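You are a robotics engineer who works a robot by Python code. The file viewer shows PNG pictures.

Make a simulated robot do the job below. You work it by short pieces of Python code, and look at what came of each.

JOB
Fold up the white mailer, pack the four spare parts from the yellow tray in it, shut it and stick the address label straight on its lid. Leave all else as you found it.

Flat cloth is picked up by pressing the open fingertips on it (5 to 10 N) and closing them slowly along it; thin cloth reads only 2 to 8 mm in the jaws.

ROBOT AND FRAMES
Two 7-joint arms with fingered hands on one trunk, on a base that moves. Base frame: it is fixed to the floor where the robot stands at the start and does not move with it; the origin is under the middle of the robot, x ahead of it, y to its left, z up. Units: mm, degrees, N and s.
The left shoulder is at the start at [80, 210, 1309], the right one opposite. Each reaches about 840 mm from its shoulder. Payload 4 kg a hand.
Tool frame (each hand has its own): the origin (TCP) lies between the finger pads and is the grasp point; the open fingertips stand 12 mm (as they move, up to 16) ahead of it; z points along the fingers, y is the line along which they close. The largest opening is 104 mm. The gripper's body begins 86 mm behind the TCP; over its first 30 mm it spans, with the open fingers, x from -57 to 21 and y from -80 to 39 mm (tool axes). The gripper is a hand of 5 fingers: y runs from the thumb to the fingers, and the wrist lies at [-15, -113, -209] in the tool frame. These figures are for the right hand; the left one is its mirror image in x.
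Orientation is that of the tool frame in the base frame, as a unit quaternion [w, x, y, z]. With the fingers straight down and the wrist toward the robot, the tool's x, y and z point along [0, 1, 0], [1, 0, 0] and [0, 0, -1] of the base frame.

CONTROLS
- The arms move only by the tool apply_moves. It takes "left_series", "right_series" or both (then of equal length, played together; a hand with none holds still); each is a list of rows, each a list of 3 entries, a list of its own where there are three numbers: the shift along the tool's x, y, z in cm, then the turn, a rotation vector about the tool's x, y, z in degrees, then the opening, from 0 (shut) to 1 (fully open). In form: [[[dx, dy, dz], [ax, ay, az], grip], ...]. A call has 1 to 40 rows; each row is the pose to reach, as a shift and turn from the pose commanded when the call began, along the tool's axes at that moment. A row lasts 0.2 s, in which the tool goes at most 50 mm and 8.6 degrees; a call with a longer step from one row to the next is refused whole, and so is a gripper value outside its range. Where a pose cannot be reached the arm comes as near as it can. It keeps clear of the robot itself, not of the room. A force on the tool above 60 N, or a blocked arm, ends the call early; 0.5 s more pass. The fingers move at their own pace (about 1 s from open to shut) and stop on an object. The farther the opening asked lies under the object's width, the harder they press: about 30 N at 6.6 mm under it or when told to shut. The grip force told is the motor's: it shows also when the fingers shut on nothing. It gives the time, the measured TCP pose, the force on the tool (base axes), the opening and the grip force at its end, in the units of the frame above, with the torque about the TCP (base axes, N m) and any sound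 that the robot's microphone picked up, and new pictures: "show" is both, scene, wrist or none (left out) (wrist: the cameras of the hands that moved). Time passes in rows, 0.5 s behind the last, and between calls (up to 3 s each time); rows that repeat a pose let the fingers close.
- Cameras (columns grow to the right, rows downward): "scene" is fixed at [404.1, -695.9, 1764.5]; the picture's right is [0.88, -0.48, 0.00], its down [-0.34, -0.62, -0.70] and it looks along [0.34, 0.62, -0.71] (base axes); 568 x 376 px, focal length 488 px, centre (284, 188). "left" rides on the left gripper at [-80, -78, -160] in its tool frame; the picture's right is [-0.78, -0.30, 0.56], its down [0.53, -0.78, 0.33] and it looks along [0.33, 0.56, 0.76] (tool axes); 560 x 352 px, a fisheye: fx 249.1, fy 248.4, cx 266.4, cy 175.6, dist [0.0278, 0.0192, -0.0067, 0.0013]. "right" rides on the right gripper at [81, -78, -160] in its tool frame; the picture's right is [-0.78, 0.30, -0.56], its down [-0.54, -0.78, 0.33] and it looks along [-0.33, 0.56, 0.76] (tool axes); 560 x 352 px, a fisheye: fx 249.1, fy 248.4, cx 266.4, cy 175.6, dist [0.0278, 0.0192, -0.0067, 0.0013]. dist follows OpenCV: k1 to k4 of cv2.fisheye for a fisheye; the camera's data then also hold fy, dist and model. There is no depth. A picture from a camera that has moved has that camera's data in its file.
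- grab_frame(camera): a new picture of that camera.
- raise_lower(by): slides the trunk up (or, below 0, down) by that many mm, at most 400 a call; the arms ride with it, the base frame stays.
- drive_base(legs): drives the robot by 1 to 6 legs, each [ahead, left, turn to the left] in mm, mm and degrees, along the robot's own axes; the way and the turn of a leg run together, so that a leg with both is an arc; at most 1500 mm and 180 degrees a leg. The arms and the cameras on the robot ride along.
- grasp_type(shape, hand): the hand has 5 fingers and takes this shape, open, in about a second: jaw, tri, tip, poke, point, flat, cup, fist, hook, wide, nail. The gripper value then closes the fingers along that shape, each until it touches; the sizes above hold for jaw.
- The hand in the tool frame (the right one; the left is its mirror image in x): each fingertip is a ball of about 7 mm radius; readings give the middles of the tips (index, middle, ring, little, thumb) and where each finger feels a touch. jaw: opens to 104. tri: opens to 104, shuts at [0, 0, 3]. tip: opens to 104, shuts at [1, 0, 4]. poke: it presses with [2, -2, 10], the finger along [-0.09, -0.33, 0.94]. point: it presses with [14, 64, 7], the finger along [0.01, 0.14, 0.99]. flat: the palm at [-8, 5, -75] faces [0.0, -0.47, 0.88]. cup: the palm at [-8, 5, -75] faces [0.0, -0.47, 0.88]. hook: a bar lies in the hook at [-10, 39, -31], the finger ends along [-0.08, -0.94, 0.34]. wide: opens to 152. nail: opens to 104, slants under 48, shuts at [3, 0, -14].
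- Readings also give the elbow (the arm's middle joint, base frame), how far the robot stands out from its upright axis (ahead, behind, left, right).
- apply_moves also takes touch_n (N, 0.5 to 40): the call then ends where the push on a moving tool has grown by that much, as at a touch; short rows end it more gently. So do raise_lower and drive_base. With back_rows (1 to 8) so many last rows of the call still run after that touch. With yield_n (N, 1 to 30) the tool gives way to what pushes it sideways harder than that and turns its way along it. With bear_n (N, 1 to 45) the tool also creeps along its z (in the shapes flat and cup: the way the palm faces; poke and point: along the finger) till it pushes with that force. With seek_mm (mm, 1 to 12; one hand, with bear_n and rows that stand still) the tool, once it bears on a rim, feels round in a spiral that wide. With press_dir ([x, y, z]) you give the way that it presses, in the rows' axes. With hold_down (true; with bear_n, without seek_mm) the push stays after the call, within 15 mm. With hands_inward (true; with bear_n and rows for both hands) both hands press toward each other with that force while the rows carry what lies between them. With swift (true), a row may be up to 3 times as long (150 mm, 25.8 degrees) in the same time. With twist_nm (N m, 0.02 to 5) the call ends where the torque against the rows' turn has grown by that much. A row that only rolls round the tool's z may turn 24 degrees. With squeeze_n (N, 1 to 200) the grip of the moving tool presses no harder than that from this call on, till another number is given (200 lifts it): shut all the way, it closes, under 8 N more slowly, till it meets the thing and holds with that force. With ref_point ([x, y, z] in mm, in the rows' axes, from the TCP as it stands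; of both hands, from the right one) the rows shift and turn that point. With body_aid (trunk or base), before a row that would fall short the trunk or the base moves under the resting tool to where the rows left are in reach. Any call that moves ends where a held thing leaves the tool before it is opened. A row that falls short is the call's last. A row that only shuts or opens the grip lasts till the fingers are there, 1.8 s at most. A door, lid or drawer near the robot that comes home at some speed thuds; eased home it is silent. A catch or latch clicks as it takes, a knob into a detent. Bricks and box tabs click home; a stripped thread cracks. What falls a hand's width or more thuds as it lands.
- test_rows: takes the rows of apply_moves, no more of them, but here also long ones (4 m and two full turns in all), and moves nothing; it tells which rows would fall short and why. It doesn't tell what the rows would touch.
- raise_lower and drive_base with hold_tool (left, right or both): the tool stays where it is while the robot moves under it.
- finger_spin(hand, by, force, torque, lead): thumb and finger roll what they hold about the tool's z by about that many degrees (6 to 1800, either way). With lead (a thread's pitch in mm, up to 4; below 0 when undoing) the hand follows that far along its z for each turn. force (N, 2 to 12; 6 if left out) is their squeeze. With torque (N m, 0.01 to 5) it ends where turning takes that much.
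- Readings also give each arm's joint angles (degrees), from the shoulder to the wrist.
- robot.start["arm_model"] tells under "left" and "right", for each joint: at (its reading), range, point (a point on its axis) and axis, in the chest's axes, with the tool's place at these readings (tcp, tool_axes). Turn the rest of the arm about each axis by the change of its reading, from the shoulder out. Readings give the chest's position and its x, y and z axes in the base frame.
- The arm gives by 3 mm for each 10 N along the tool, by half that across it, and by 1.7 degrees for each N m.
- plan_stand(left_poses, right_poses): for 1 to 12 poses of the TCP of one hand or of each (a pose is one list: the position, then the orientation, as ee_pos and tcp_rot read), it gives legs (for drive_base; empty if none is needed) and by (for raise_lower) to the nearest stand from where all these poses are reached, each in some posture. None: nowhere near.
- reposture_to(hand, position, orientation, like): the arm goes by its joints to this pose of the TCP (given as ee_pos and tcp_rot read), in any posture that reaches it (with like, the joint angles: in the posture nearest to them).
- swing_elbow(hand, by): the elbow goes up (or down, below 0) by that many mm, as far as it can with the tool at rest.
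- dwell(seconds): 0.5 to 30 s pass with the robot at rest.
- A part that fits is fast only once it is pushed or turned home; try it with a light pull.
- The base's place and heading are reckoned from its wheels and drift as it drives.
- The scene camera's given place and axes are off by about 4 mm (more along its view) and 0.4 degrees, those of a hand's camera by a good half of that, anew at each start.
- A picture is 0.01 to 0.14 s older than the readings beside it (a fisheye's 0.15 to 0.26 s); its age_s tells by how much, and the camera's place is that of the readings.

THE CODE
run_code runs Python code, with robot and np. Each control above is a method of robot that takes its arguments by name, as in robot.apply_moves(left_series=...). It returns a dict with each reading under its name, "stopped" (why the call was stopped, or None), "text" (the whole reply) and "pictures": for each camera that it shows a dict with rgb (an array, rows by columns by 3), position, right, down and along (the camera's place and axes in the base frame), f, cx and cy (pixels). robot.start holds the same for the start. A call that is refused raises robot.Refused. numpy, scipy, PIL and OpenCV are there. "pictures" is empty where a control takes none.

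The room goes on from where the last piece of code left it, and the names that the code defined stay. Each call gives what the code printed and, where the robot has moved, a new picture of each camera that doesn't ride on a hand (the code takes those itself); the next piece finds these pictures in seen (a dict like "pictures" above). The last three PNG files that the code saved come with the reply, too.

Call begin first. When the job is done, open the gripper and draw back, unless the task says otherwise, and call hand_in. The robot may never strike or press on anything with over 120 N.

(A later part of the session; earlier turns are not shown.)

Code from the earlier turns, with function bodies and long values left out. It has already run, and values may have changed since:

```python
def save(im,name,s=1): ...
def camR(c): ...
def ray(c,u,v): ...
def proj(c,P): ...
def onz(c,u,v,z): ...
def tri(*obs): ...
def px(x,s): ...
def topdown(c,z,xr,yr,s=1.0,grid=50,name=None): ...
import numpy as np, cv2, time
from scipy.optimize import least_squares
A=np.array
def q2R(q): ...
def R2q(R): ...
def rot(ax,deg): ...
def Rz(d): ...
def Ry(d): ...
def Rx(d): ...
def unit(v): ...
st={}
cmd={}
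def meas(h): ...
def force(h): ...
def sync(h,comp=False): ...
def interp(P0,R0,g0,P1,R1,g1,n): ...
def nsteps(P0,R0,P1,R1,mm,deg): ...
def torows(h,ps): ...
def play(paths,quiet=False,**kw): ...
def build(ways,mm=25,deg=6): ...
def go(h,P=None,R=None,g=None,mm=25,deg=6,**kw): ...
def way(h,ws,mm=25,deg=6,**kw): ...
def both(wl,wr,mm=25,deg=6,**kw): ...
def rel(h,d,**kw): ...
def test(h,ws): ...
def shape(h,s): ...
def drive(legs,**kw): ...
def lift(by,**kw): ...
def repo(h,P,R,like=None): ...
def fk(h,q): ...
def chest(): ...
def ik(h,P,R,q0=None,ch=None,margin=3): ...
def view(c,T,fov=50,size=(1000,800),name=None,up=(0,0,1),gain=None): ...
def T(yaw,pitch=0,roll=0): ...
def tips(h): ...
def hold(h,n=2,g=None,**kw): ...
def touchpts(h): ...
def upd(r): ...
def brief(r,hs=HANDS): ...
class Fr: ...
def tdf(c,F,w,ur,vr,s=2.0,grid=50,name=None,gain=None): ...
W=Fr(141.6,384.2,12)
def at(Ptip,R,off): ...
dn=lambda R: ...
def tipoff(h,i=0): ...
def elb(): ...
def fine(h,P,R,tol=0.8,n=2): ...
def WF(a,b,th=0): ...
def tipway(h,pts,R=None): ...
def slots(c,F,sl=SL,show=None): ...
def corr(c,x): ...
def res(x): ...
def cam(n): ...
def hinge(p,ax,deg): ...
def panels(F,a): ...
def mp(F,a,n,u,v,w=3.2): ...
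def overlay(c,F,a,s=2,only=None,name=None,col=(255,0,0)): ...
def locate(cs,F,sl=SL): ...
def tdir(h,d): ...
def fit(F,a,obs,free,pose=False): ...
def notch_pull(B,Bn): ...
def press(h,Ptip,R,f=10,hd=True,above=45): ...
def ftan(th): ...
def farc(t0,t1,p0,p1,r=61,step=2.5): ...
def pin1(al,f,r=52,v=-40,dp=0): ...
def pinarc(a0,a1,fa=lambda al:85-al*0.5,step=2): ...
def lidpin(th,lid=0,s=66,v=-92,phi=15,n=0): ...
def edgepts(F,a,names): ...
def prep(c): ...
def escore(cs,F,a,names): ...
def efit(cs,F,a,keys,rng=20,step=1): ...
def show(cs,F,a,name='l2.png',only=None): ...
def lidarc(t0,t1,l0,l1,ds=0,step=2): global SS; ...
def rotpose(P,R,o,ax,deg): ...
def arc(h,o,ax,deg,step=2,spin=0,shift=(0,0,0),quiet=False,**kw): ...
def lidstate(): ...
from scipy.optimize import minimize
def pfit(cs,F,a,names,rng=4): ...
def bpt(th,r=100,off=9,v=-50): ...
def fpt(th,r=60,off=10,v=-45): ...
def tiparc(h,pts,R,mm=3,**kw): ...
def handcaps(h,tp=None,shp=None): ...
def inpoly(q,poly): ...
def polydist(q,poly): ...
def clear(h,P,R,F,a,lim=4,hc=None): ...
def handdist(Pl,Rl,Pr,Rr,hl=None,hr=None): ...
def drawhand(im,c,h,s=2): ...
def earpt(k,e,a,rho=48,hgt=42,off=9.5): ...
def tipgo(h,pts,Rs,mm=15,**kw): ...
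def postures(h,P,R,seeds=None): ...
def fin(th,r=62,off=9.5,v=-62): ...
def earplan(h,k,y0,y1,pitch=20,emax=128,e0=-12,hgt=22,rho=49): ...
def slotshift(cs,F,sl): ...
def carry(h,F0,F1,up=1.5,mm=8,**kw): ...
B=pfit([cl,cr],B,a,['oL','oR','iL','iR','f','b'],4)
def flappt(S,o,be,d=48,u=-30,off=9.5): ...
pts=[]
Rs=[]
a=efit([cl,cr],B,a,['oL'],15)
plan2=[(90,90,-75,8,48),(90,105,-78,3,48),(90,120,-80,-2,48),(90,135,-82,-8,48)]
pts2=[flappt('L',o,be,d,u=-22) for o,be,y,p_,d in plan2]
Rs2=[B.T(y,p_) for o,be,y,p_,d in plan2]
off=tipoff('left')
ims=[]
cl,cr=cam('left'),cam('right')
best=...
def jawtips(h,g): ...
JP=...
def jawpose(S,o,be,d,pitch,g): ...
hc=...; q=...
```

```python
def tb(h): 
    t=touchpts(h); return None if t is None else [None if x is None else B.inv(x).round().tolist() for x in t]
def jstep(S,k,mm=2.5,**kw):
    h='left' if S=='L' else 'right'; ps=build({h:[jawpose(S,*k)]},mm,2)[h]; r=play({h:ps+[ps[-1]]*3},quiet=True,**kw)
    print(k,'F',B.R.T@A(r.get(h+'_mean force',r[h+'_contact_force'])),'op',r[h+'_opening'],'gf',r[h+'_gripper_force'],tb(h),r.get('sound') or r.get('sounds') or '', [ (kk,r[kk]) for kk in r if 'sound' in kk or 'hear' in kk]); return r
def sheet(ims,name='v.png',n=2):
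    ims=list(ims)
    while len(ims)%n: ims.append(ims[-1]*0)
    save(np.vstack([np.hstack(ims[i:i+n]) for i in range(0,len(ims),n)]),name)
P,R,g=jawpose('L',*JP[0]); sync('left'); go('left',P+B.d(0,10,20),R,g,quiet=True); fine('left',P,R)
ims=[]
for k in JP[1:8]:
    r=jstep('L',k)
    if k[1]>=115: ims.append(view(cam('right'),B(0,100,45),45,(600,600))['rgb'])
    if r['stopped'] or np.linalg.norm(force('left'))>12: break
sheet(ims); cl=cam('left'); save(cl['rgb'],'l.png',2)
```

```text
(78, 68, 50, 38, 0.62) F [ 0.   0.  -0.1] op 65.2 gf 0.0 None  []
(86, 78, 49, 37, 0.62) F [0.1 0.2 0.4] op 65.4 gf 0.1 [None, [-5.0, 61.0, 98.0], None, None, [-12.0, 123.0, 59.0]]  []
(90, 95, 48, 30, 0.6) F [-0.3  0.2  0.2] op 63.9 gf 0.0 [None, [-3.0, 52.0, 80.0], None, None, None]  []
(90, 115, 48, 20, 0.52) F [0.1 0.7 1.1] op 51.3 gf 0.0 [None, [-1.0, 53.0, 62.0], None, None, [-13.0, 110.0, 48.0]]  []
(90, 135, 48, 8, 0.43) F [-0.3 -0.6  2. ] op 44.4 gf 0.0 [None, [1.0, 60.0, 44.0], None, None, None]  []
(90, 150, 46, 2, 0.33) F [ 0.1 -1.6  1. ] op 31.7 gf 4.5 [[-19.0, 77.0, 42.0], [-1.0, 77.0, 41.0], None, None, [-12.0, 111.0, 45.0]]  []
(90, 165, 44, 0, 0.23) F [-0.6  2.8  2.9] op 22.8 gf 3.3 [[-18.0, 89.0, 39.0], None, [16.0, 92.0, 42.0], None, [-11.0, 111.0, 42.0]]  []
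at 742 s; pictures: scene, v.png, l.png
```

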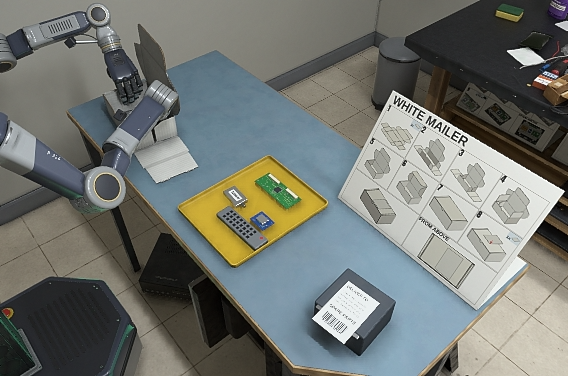

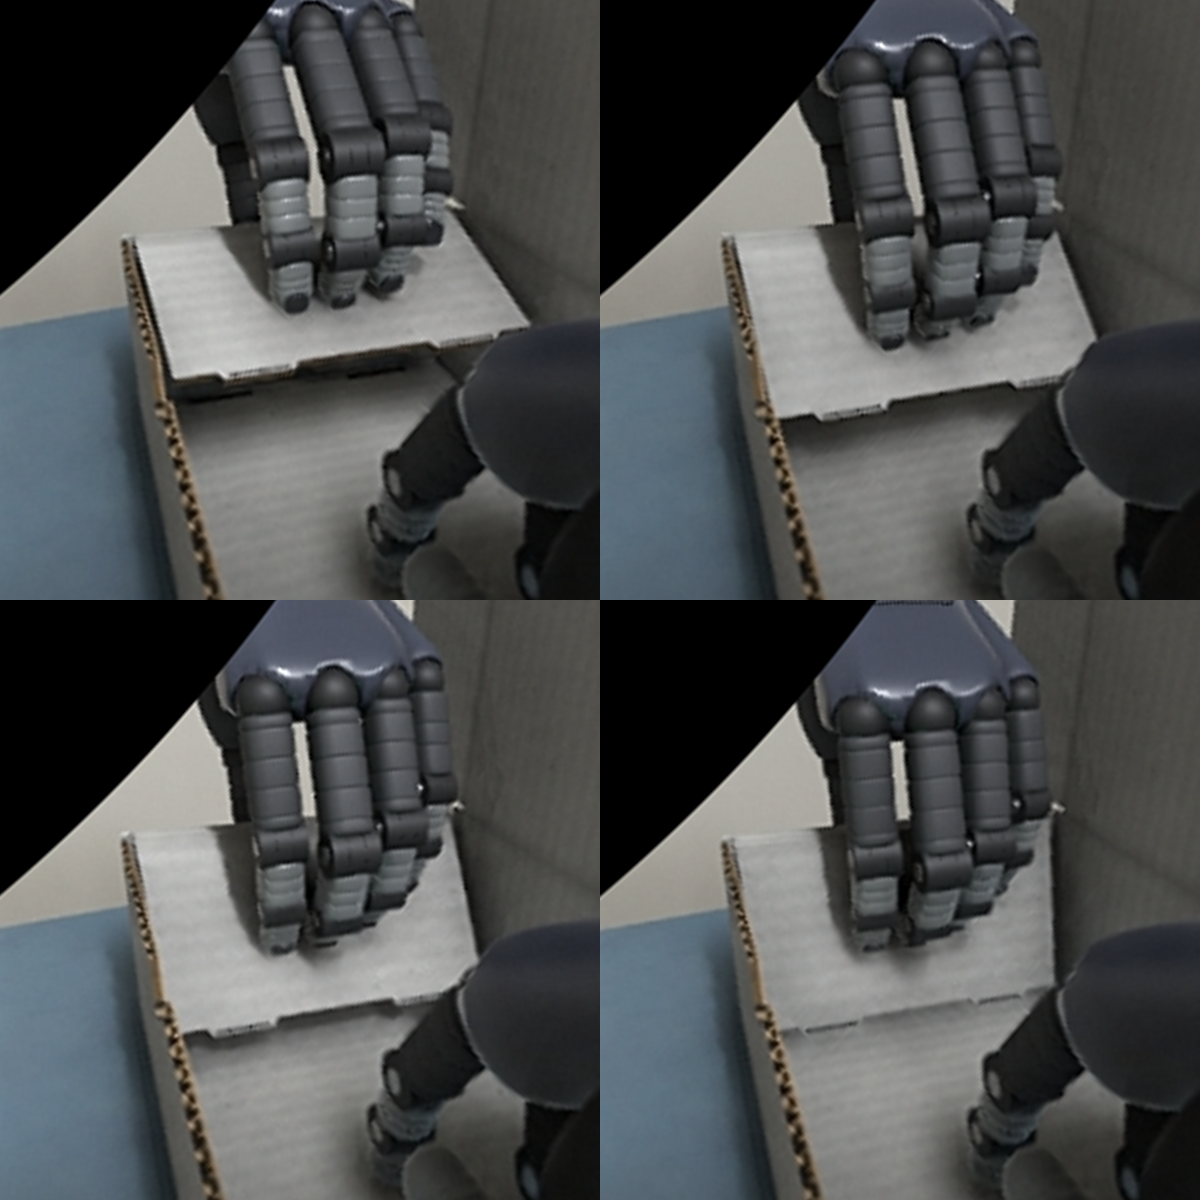

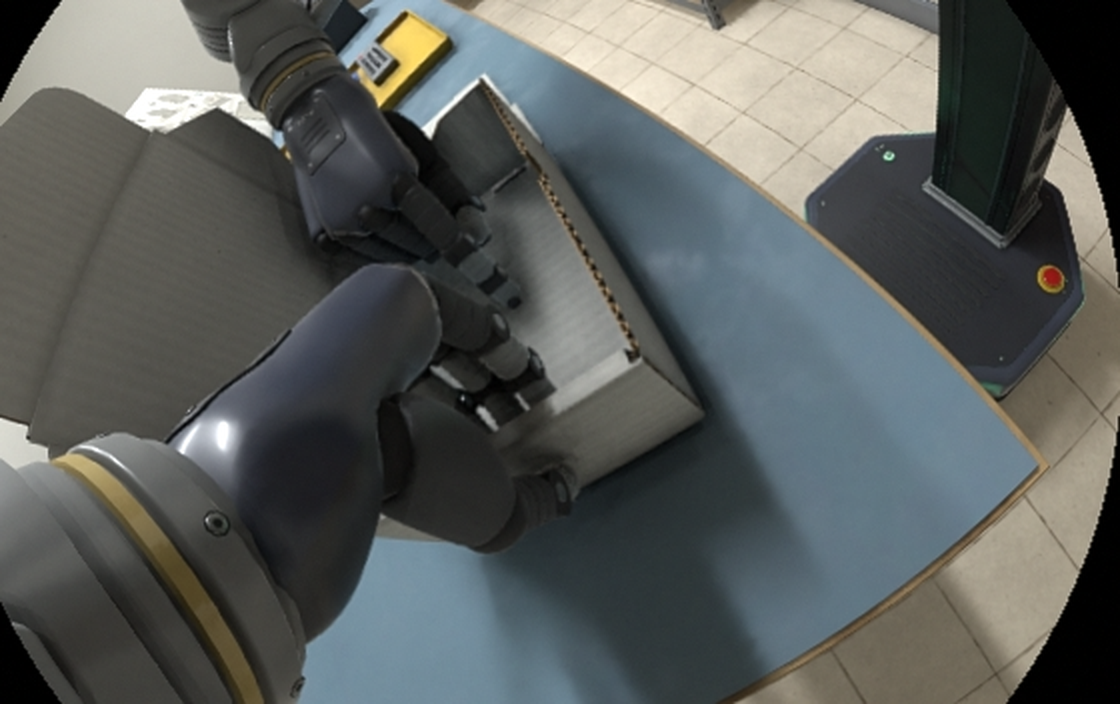

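```python
ims=[]
r=jstep('L',JP[8]); print([l for l in r['text'].split('\n') if 'sound' in l or 'click' in l]); ims.append(view(cam('right'),B(0,100,30),40,(600,600))['rgb'])
r=way('left',[(cmd['left'][0]+B.d(0,2,0),None,0.0)]*1+[(None,None,0.0)]*3,squeeze_n=22); print(r['text'][-400:],tb('left')); ims.append(view(cam('right'),B(0,100,30),40,(600,600))['rgb'])
sheet(ims)
```

```text
(90, 178, 43, 0, 0.14) F [ 1.2 -3.6  6.4] op 19.0 gf 20.1 [[-19.0, 90.0, 36.0], [-1.0, 90.0, 36.0], [15.0, 90.0, 40.0], None, [-13.0, 112.0, 40.0]]  []
[]
t=745.2  | L P[572.5, 631.3, 891.3] F[1.4, -5.9, 5.8] op19.3 gf22.4 touch[[568.3, 618.0, 887.3], [584.8, 619.0, 886.4], [601.6, 621.3, 889.8], None, [571.7, 638.4, 889.0]]
    left_mean force: [1.95, -6.79, 5.57]
    right_mean force: [-0.43, 0.61, 17.07]
    right_still pressing with: 18
23.2, 42.8, -58.3, 68.7, 67.0, -69.0, -54.5]
right_elbow: [402.6, 130.7, 1023.1]
left joints allow a turn about the tool's z of: [90.0, -270.0]
trunk travel left (down, up): [-625.0, 215.0]
robot x, y, heading: [91.3, 374.9, 12.1]
stands out: [602.0, 270.0, 413.0, 379.0]
chest position: [92.7, 371.2, 1249.5]
chest axes: [[0.9778, 0.2096, -0.0007], [-0.2096, 0.9778, 0.0011], [0.0009, -0.0009, 1.0]] [[-18.0, 90.0, 37.0], [-1.0, 90.0, 36.0], [16.0, 91.0, 40.0], None, [-13.0, 110.0, 39.0]]
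at 745 s; pictures: scene, v.png
```

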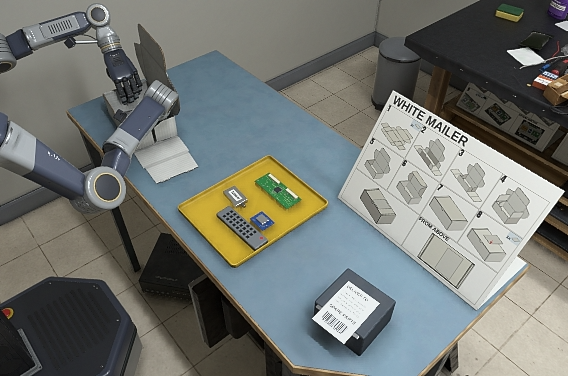

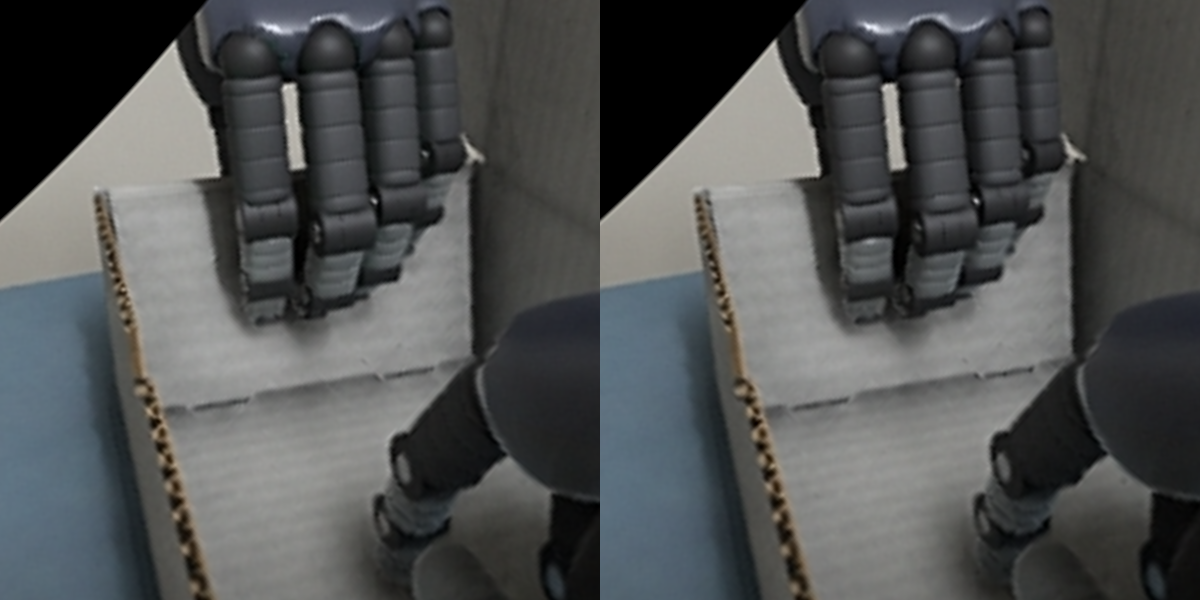

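```python
def snd(r): return {k:r[k] for k in r if k not in robot.start and k not in('taken',) and 'joints allow' not in k and 'touch' not in k and 'mean' not in k and 'pressing' not in k}
ims=[]
for i in range(3):
    r=way('left',[(cmd['left'][0]+B.d(0,0,1.5),None,0.0)]+[(None,None,0.0)]*3,squeeze_n=200,quiet=True); print(B.R.T@A(r['left_mean force']),r['left_opening'],r['left_gripper_force'],tb('left'),snd(r)); ims.append(view(cam('right'),B(0,100,30),40,(600,600))['rgb'])
    if r['left_opening']<13: break
sheet(ims,n=3)
```

```text
[ 1.8 -6.5  4.7] 16.4 30.4 [[-18.0, 90.0, 37.0], [-1.0, 89.0, 37.0], [15.0, 91.0, 41.0], None, [-12.0, 110.0, 40.0]] {}
[ 1.3 -3.8  1.1] 13.2 29.6 [[-19.0, 102.0, 38.0], [-2.0, 102.0, 40.0], [16.0, 102.0, 43.0], None, [-12.0, 112.0, 40.0]] {}
[ 4.  -2.3 -0.2] 10.5 30.3 [[-18.0, 101.0, 40.0], [-3.0, 102.0, 40.0], [13.0, 101.0, 43.0], [28.0, 101.0, 54.0], [-12.0, 111.0, 40.0]] {}
at 749 s; pictures: scene, v.png
```

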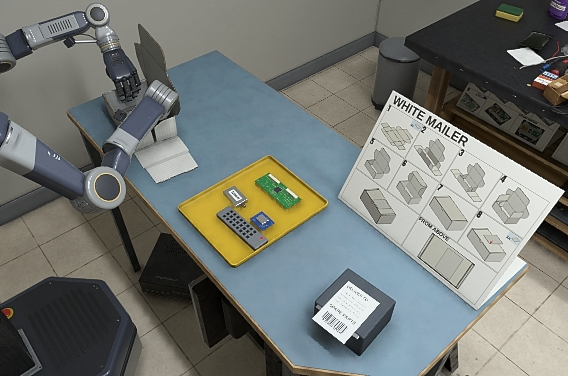

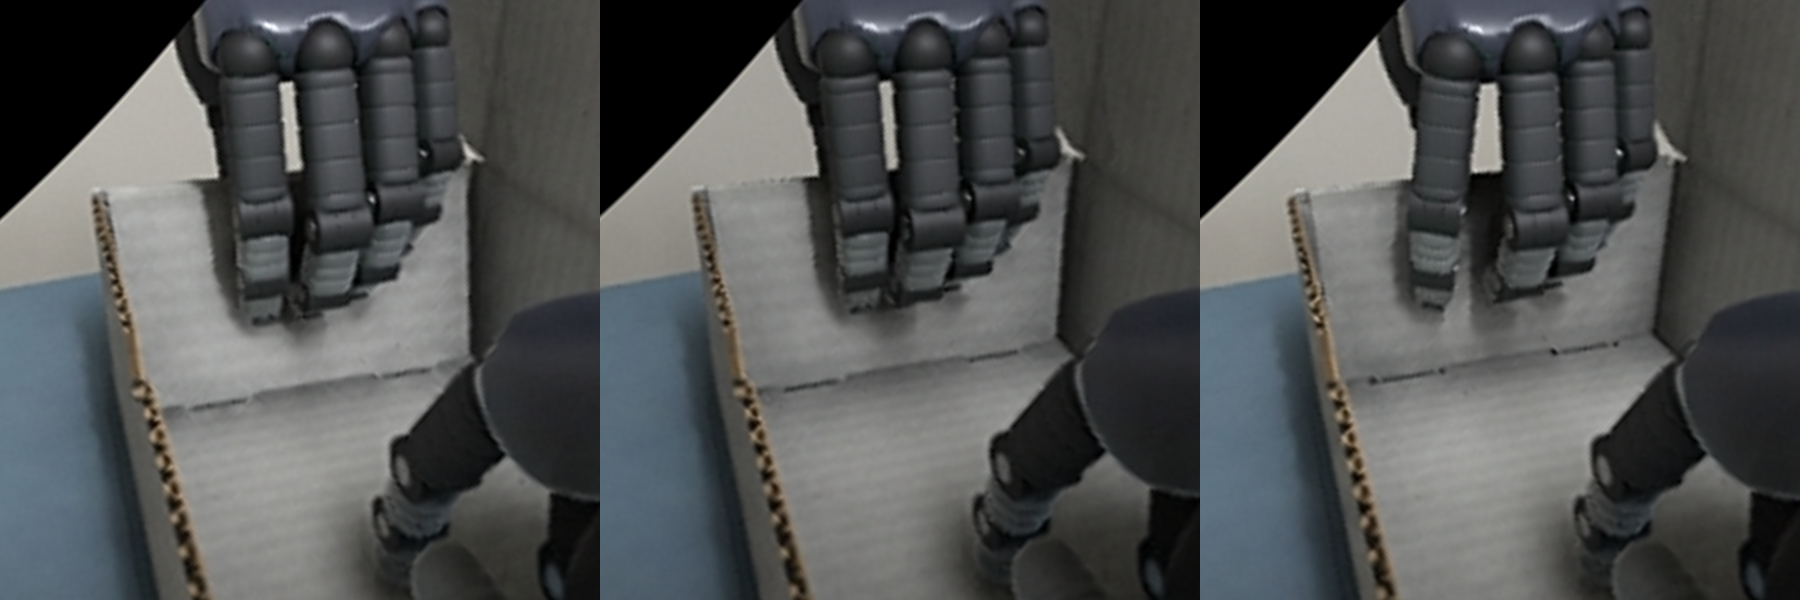

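```python
print([k for k in r if k not in robot.start])
r=way('left',[(cmd['left'][0]+B.d(0,0,-2.5),None,0.0)]+[(None,None,0.0)]*3,quiet=True); print(B.R.T@A(r['left_mean force']),r['left_opening'],snd(r))
ims=[view(cam('right'),B(0,100,30),40,(600,600))['rgb']]
r=way('left',[(cmd['left'][0]+B.d(0,0,1.5),None,0.16)]+[(None,None,0.16)]*3,quiet=True); print(B.R.T@A(r['left_mean force']),r['left_opening'],r['left_gripper_force'],tb('left'),snd(r))
ims.append(view(cam('right'),B(0,100,30),40,(600,600))['rgb'])
r=hold('left',3,g=0.3); print(tb('left'),snd(r))
ims.append(view(cam('right'),B(0,100,30),40,(600,600))['rgb']); sheet(ims,n=3); save(cam('left')['rgb'],'l.png',2)
```

```text
['left_mean force', 'left_touch', 'right_mean force', 'right_still pressing with', 'right_touch', "left joints allow a turn about the tool's z of"]
[-0.1 -2.1  1.3] 9.8 {}
[-0.5 -0.7  0.1] 16.3 0.1 None {'heard': 'click, click, click, click'}
t=752.7  | L P[572.4, 634.7, 891.0] F[0.1, 0.2, 0.7] op32.9 gf0.0
    left_mean force: [0.03, -0.49, -0.04]
    right_mean force: [-0.36, -0.06, 17.96]
    right_still pressing with: 18
None {}
at 753 s; pictures: scene, v.png, l.png
```

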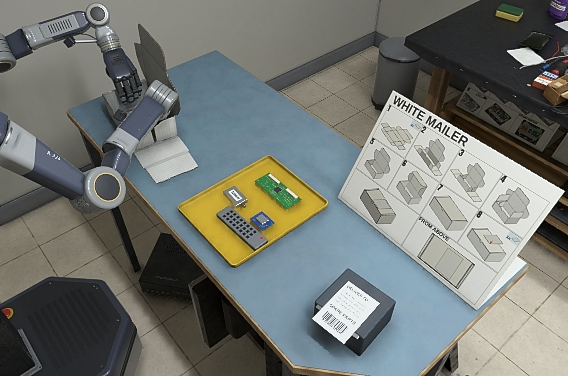

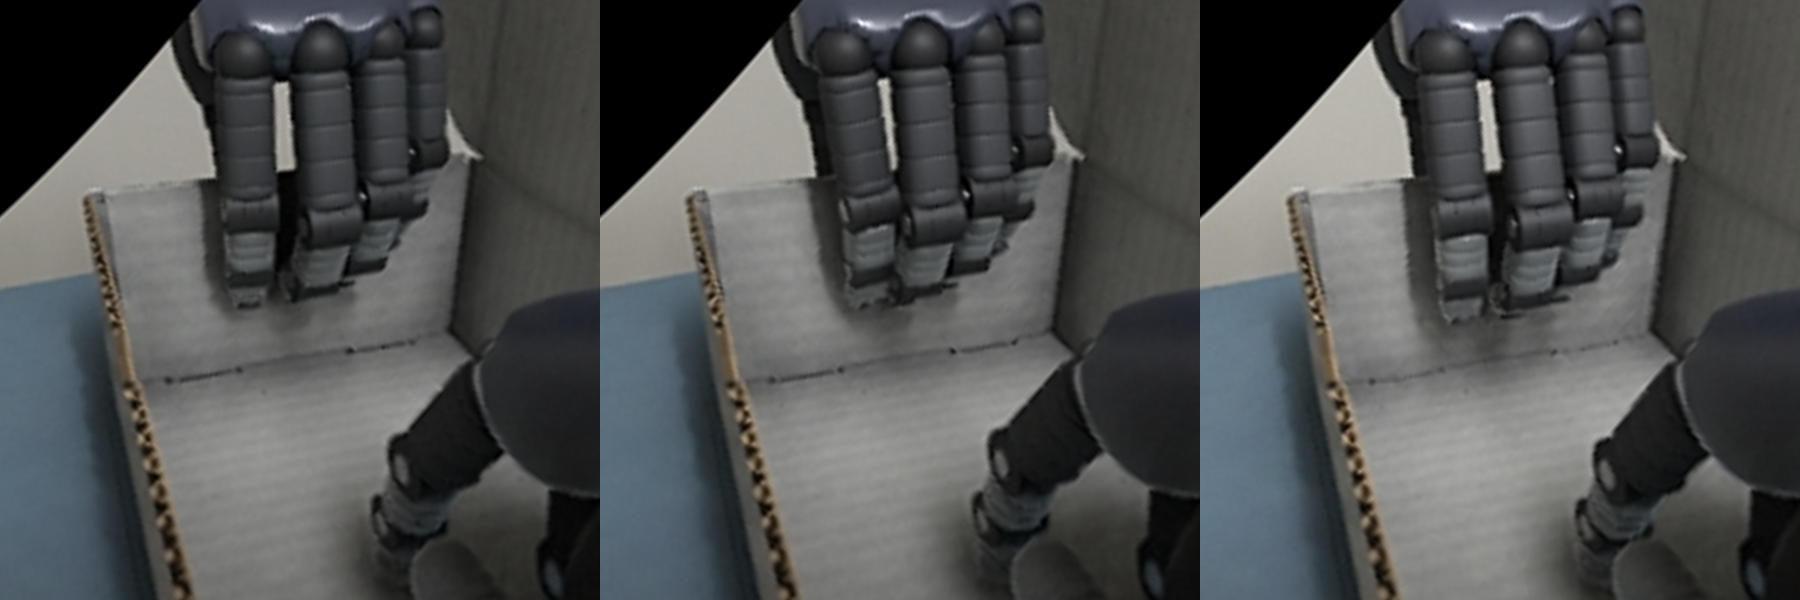

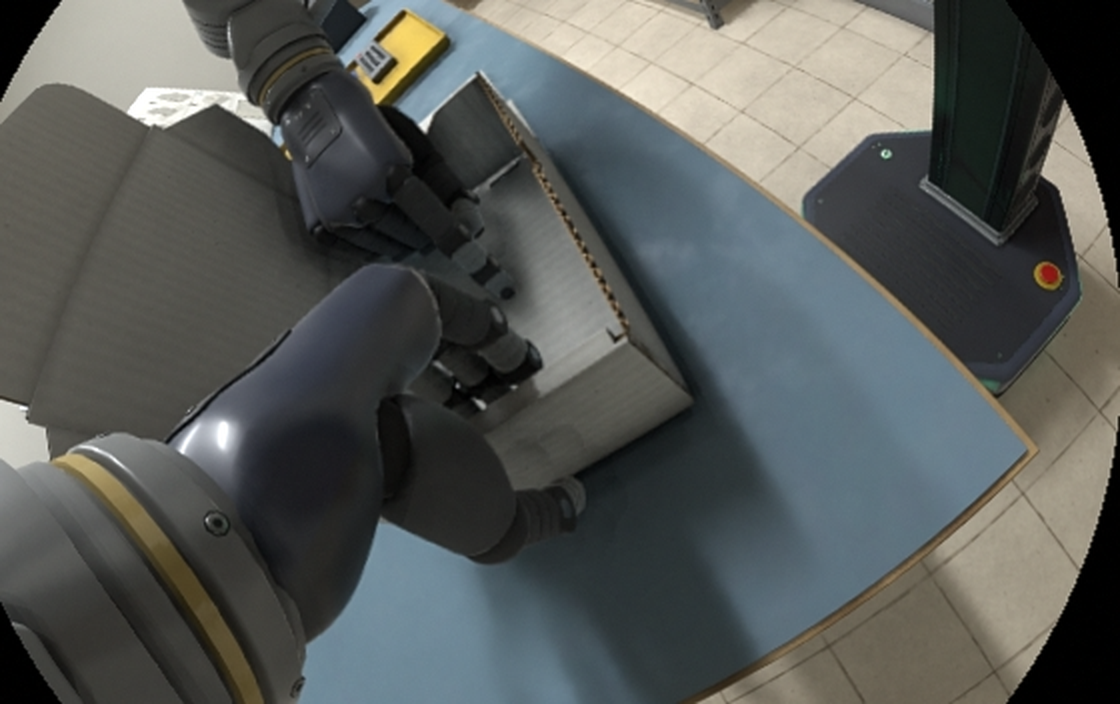

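```python
a.update(oL=90,sL=90,iL=90,efL=90,ebL=90,f=90,b=89,lid=-3)
sync('right',True); way('right',[(cmd['right'][0]+A([0,0,15]),),(cmd['right'][0]+B.d(-10,0,120),),(B(-30,-200,160),B.T(70,20))],mm=12,quiet=True)
sync('left'); r=hold('left',3,g=0.0,squeeze_n=22); print(tb('left'))
Bn=WF(465,40,0); sync('left',True); carry('left',B,Bn,up=1.0)
cl,cr=cam('left'),cam('right')
NM=['oR','iR','f','b','lid','tuck']
B=pfit([cl,cr],Bn,a,NM,8); a=efit([cl,cr],B,a,['f','b','lid','efR','ebR'],6); show([cl,cr],B,a); print(B,W.inv(B.o),B.inv(meas('left')[0]))
```

```text
t=760.7  | L P[571.4, 636.2, 893.1] F[0.1, 0.7, -0.8] op5.5 gf22.2 touch[[568.7, 631.9, 890.2], [583.2, 634.0, 890.1], [597.8, 635.3, 894.2], [614.1, 637.0, 905.3], [572.7, 642.4, 891.5]]
    left_mean force: [-0.22, -0.19, 0.2]
    right_mean force: [-0.07, -0.1, 0.03]
[[-16.0, 104.0, 40.0], [-2.0, 105.0, 40.0], [13.0, 105.0, 44.0], [29.0, 106.0, 55.0], [-12.0, 114.0, 41.0]]
t=762.6  | L P[555.1, 620.7, 891.5] F[0.1, -0.3, -0.5] op4.7 gf21.6 touch[[550.6, 615.1, 888.0], [566.7, 620.1, 889.5], [581.5, 624.4, 893.1], [597.5, 630.0, 904.9], [554.4, 626.5, 890.1]]
pose shift [5.7 2.  4.4]
{'f': 90.0, 'b': 89.0, 'lid': -3.0, 'efR': 88.0, 'ebR': 91.0}
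Fr(593.3,523.1,16.4) [470.7  42.    0. ] [ -9.1 104.4  41.5]
at 763 s; pictures: scene, l2.png
```

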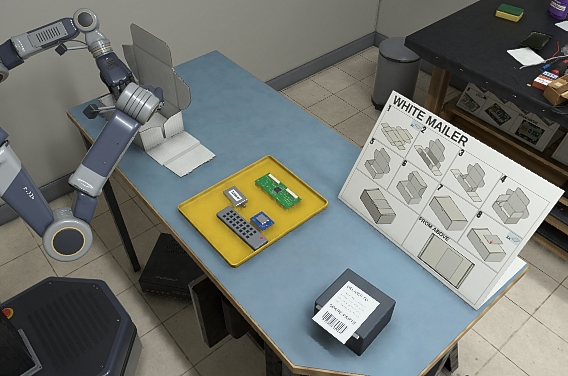

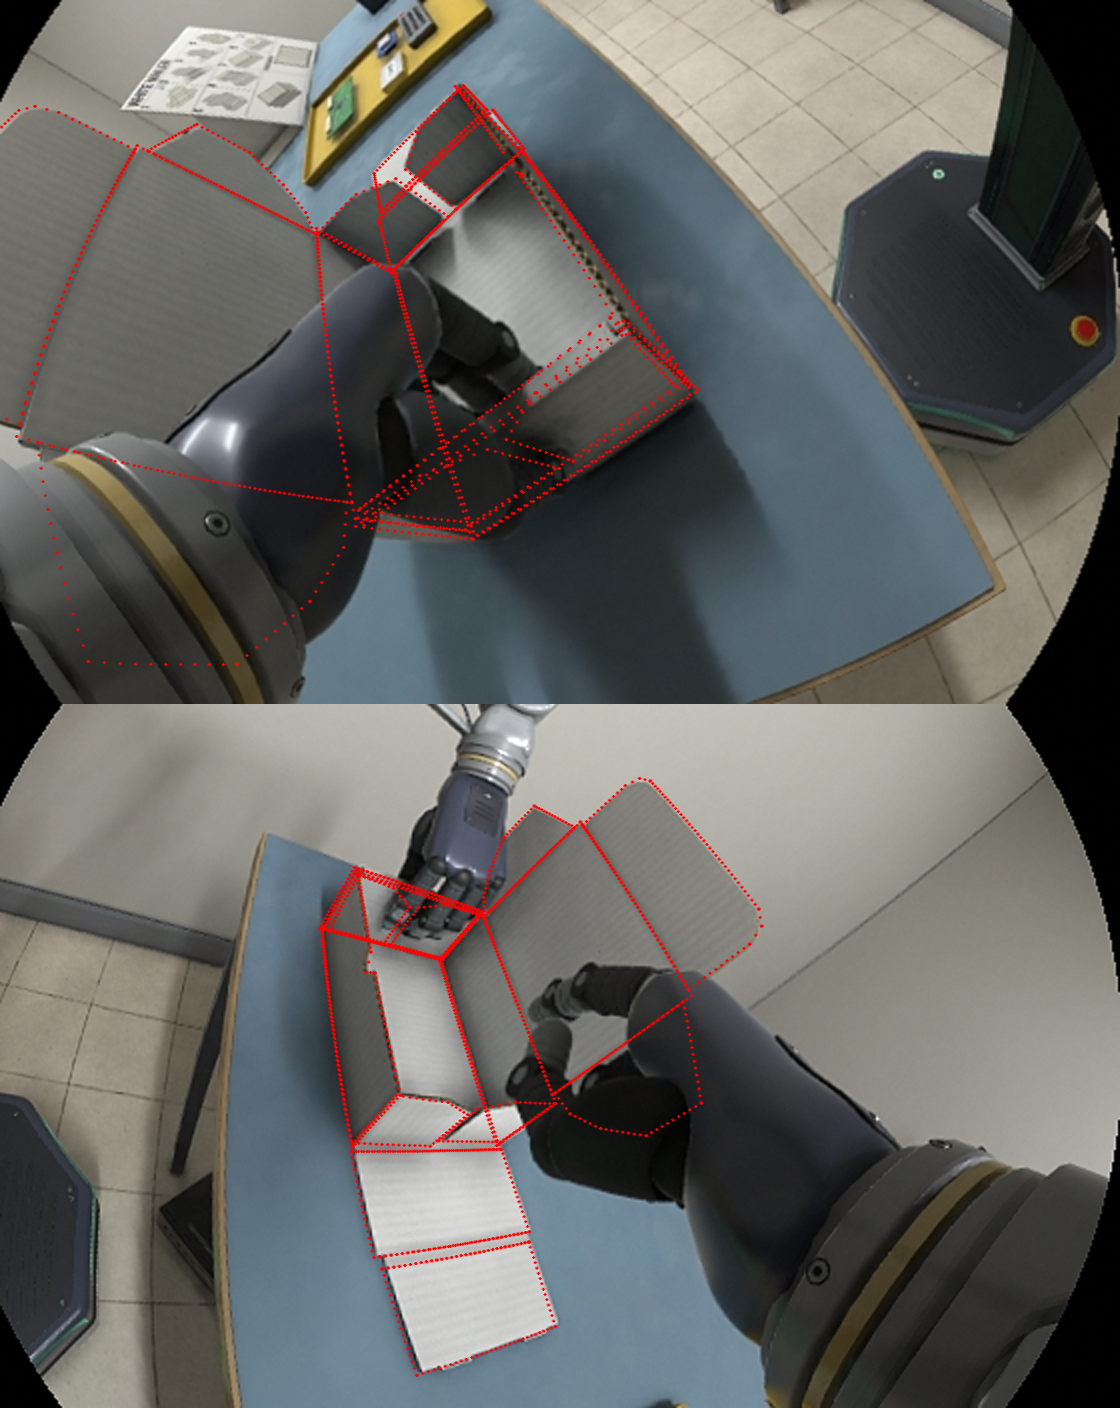

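```python
sync('left',True); PL0=cmd['left']
arc('left',B(0,110,0),B.d(1,0,0),-12,step=1)
class Fr3(Fr):
    def __init__(s,F,o,ax,deg): M=rot(ax,deg); s.o=o+M@(F.o-o); s.R=M@F.R; s.th=F.th
Bt=Fr3(B,B(0,110,0),B.d(1,0,0),-11)
Rr=B.T(42,42); off=tipoff('right'); hc=handcaps('right')
for p_ in (B(-60,-300,60),B(-45,-270,38),B(-32,-234,38)): P=at(p_,Rr,off); print(clear('right',P,Rr,Bt,a,8,hc=hc),ik('right',P,Rr)[:2])
tipgo('right',[B(-50,-290,140),B(-60,-300,55)],[B.T(50,30),Rr])
cl,cr=cam('left'),cam('right')
best=max((escore([cl,cr],Fr3(B,B(0,110,0),B.d(1,0,0),-t),a,['oR','iR','f']),t) for t in np.arange(2,15,.5)); print(best)
Bt=Fr3(B,B(0,110,0),B.d(1,0,0),-best[1]); show([cl,cr],Bt,a); elb()
```

```text
arc -12 F [-0.3  0.1 -0.7] other [ 0.5 -0.4  0. ] TCP [ -9.5 116.4  42.2]
{} (array([ 72.3,  16.9, -32.8,  70. ,  88.4, -86.8, -95.1]), 0.004054756134902352)
{} (array([ 69.1,  14.5, -34.3,  68.6,  88.3, -81.8, -97.9]), 0.004369583481149656)
{'iR:f00': -1, 'iR:f01': 0} (array([ 66.6,  11.2, -36.2,  72.1,  87.4, -76.9, -96.5]), 0.004241672449120042)
(np.float64(1420.630949026394), np.float64(3.5))
elbows [array([166., 348., 169.]), array([  39., -283.,  109.])]
at 770 s; pictures: scene, l2.png
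```

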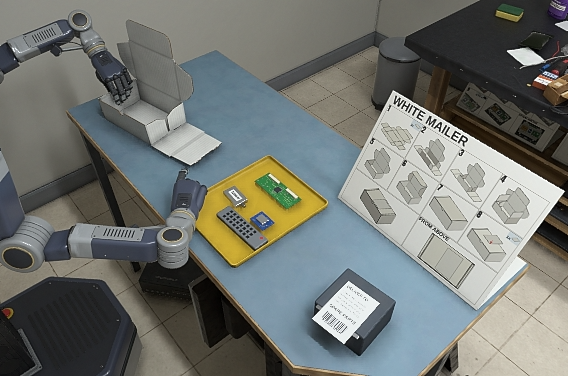

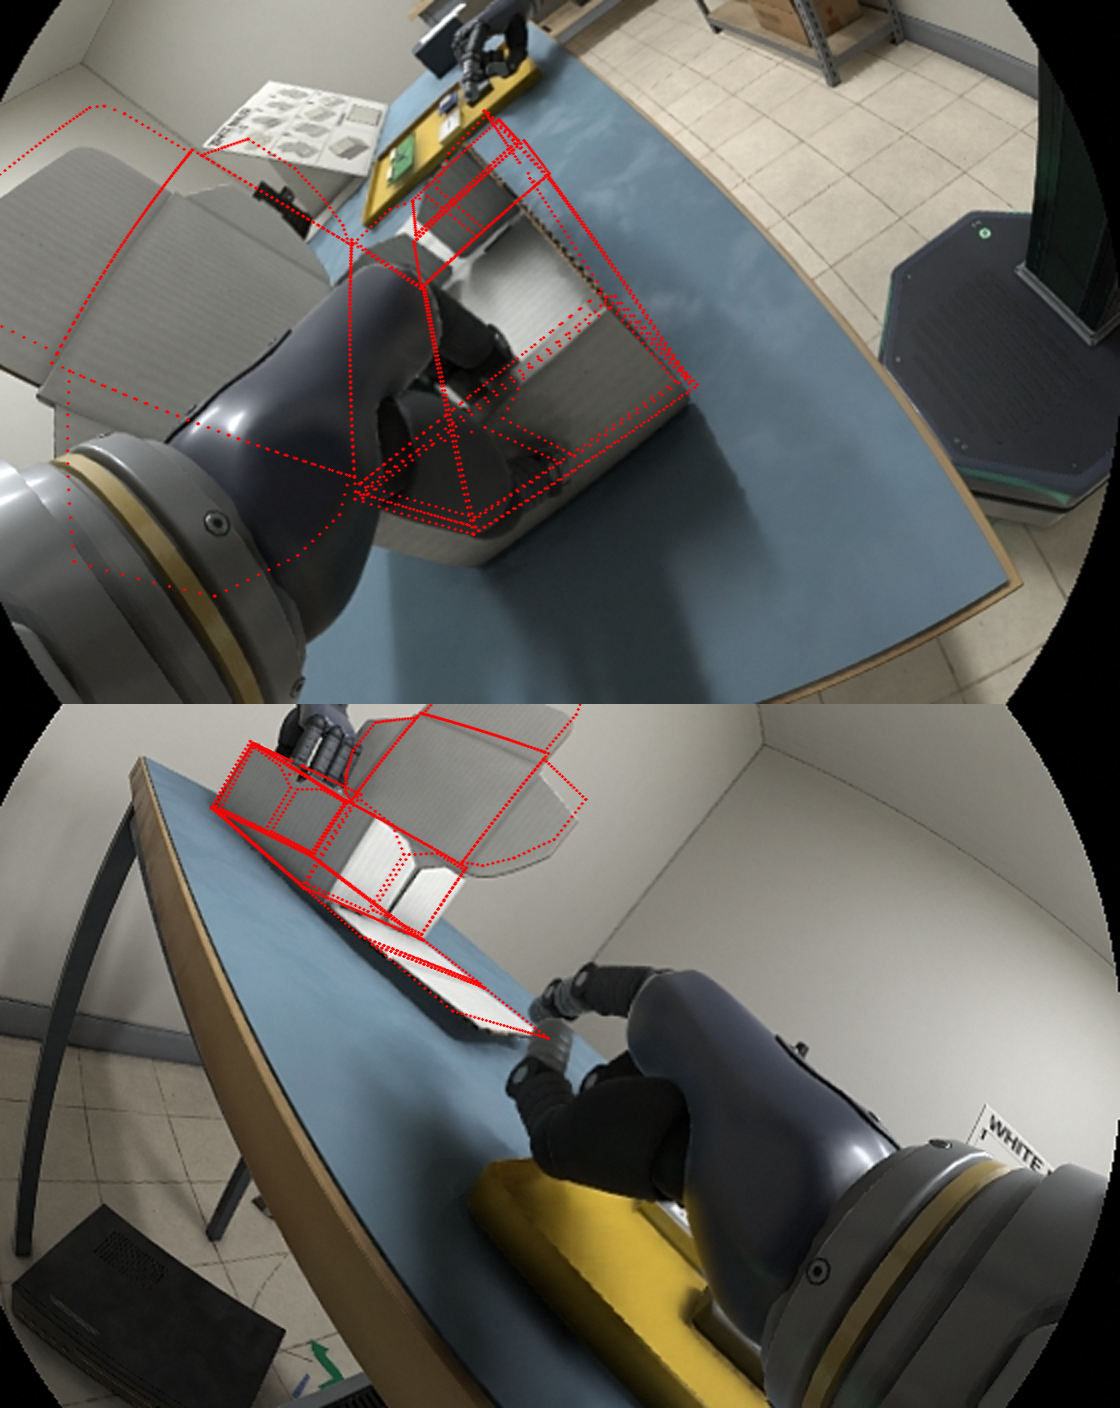

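```python
arc('left',B(0,110,0),B.d(1,0,0),-11,step=1)
cl,cr=cam('left'),cam('right')
def tiltF(F,x): G=Fr(*F(x[0],x[1])[:2],F.th+x[2]); return Fr3(G,G(0,110,0),G.d(1,0,0),-x[3]),G
save(np.vstack([cl['rgb'],cr['rgb']]),'l2.png',2); print(tb('left'))
```

```text
arc -11 F [1.6 1.  1.4] other [-0.2  0.1 -0. ] TCP [-10.7 123.4  40.9]
[[-15.0, 117.0, 40.0], [-2.0, 119.0, 40.0], [16.0, 122.0, 43.0], [31.0, 126.0, 53.0], [-8.0, 128.0, 36.0]]
at 773 s; pictures: scene, l2.png
```

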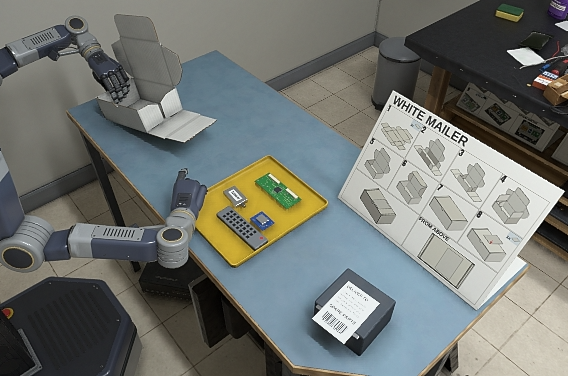

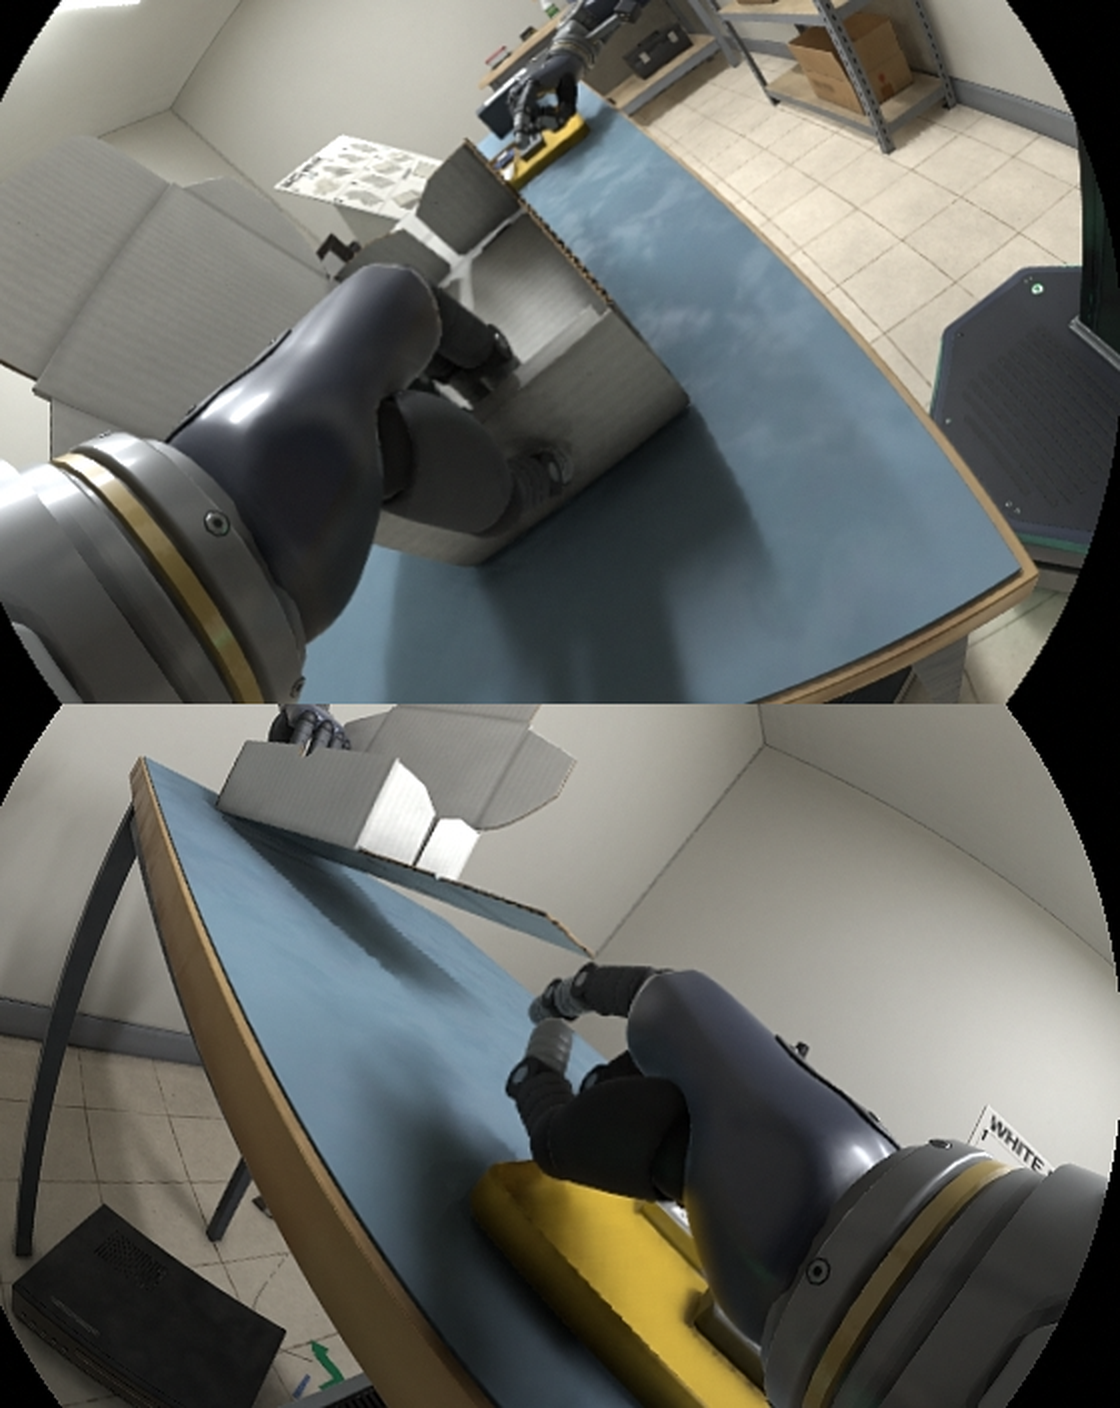

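```python
obs=[(cr,'base',-68,110,218,100,0),(cr,'f',-139.5,110,247,37,0),(cr,'f',-139.5,-104.5,398,55,0),(cr,'base',-68,-106,358,146,0),(cr,'iR',61,-259.5,594,252,1.6),(cr,'iR',-61,-259.5,545,208,1.6),(cl,'base',-68,110,690,404,0),(cl,'f',-139.5,-104.5,468,140,1.6),(cl,'base',68,110,482,567,0)]
s=least_squares(lambda x:np.concatenate([proj(o[0],mp(tiltF(B,x)[0],{**a,'oR':x[4]},o[1],o[2],o[3],o[6]))-px(A(o[4:6],float),2) for o in obs]),[0,0,4,14,0]); print(s.x,s.fun.round())
Bt,B2=tiltF(B,s.x); TILT=s.x[3]; show([cl,cr],Bt,a)
Bold=B; B=B2; print(B,W.inv(B.o), B.inv(mp(Bt,a,'iR',-61,-259.5)))
Rr=B.T(36,42)
for p_ in (B(-45,-270,38),B(-32,-230,38)): P=at(p_,Rr,off); print(clear('right',P,Rr,Bt,a,8,hc=hc),ik('right',P,Rr)[:2])
```

```text
[15.3  7.6  5.6 13.7  1.5] [-3.  3. -1. -0. -1. -1. -3.  1.  2.  1.  2.  1.  2. -0. -2. -0. -4.  1.]
Fr(605.7,534.7,22.0) [485.3  50.7   0. ] [ -61.  -248.3   90.5]
{} (array([ 62.5,  20.4, -37.1,  62.5,  93.9, -73.8, -98.1]), 0.0009221551749575658)
{} (array([ 60.6,  16.6, -39.5,  67.1,  92.6, -68.7, -96.3]), 0.0007203934977598054)
at 773 s; pictures: l2.png
```

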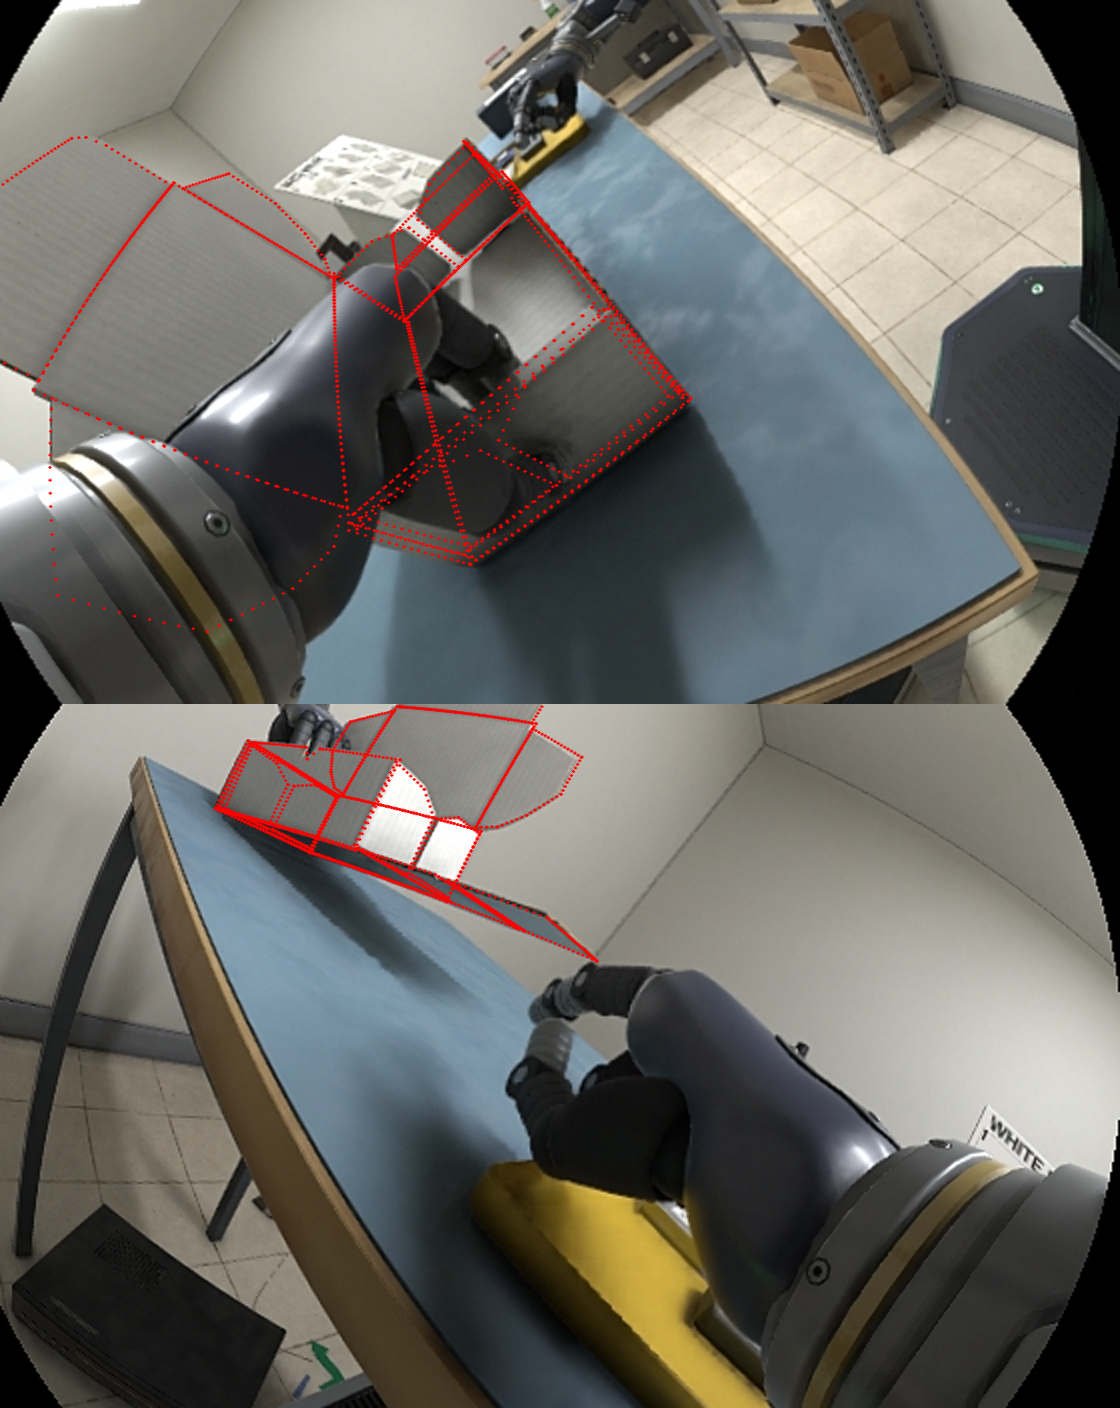

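```python
Rr=B.T(45,42)
tipgo('right',[B(-40,-285,36),B(-8,-226,32)],Rr,mm=8,touch_n=4); print(B.inv(tips('right')[0]))
sync('left',True); arc('left',B(0,110,0),B.d(1,0,0),9,step=1); print(tb('right'))
hold('left',2,g=0.16,quiet=True); hold('left',2,g=0.36,squeeze_n=200); sync('left')
way('left',[(cmd['left'][0]+B.d(0,8,70),),(B(-15,110,150),B.T(-85,0))],mm=10,quiet=True)
shape('left','point')
cl,cr=cam('left'),cam('right'); print(tb('right'))
r_=minimize(lambda x:-escore([cl,cr],tiltF(B,x)[0],a,['oR','iR','f','b','lid','oL']),[0,0,0,7],method='Nelder-Mead',options=dict(initial_simplex=A([0,0,0,7])+np.vstack([np.zeros(4),np.diag([4,4,2,2])]),xatol=.2)); print(r_.x)
Bt,B2=tiltF(B,r_.x); show([cl,cr],Bt,a)
```

```text
t=776.4 STOP:stopped in row 9 (right hand): the force on the tool changed by as much as was asked; the commanded pose now l | R P[656.2, 197.7, 849.3] F[1.0, -0.3, 2.7] op95.8 gf0.0 touch[None, None, None, None, [624.6, 164.3, 866.2]]
[ -56.2 -289.4   41.4]
arc 9 F [ 0.4 -0.2 -0.3] other [ 1.  -1.6  3.9] TCP [-15.3 109.   42.2]
[None, None, None, None, [-121.0, -350.0, 15.0]]
t=781.2  | L P[550.6, 630.0, 892.2] F[0.1, -1.0, -0.3] op36.9 gf0.0
    left_mean force: [-0.11, -0.11, 0.04]
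    right_mean force: [1.44, -0.96, 4.46]
left point [[-13.8, 67.1, -2.1], [10.1, -8.3, -51.6], [23.9, -10.0, -59.7], [36.7, -10.0, -61.0], [-17.6, 33.3, -27.7]] None
[None, None, None, None, [-122.0, -351.0, 16.0]]
[ 0.7  0.9  2.9 -0.3]
at 786 s; pictures: scene, l2.png
```

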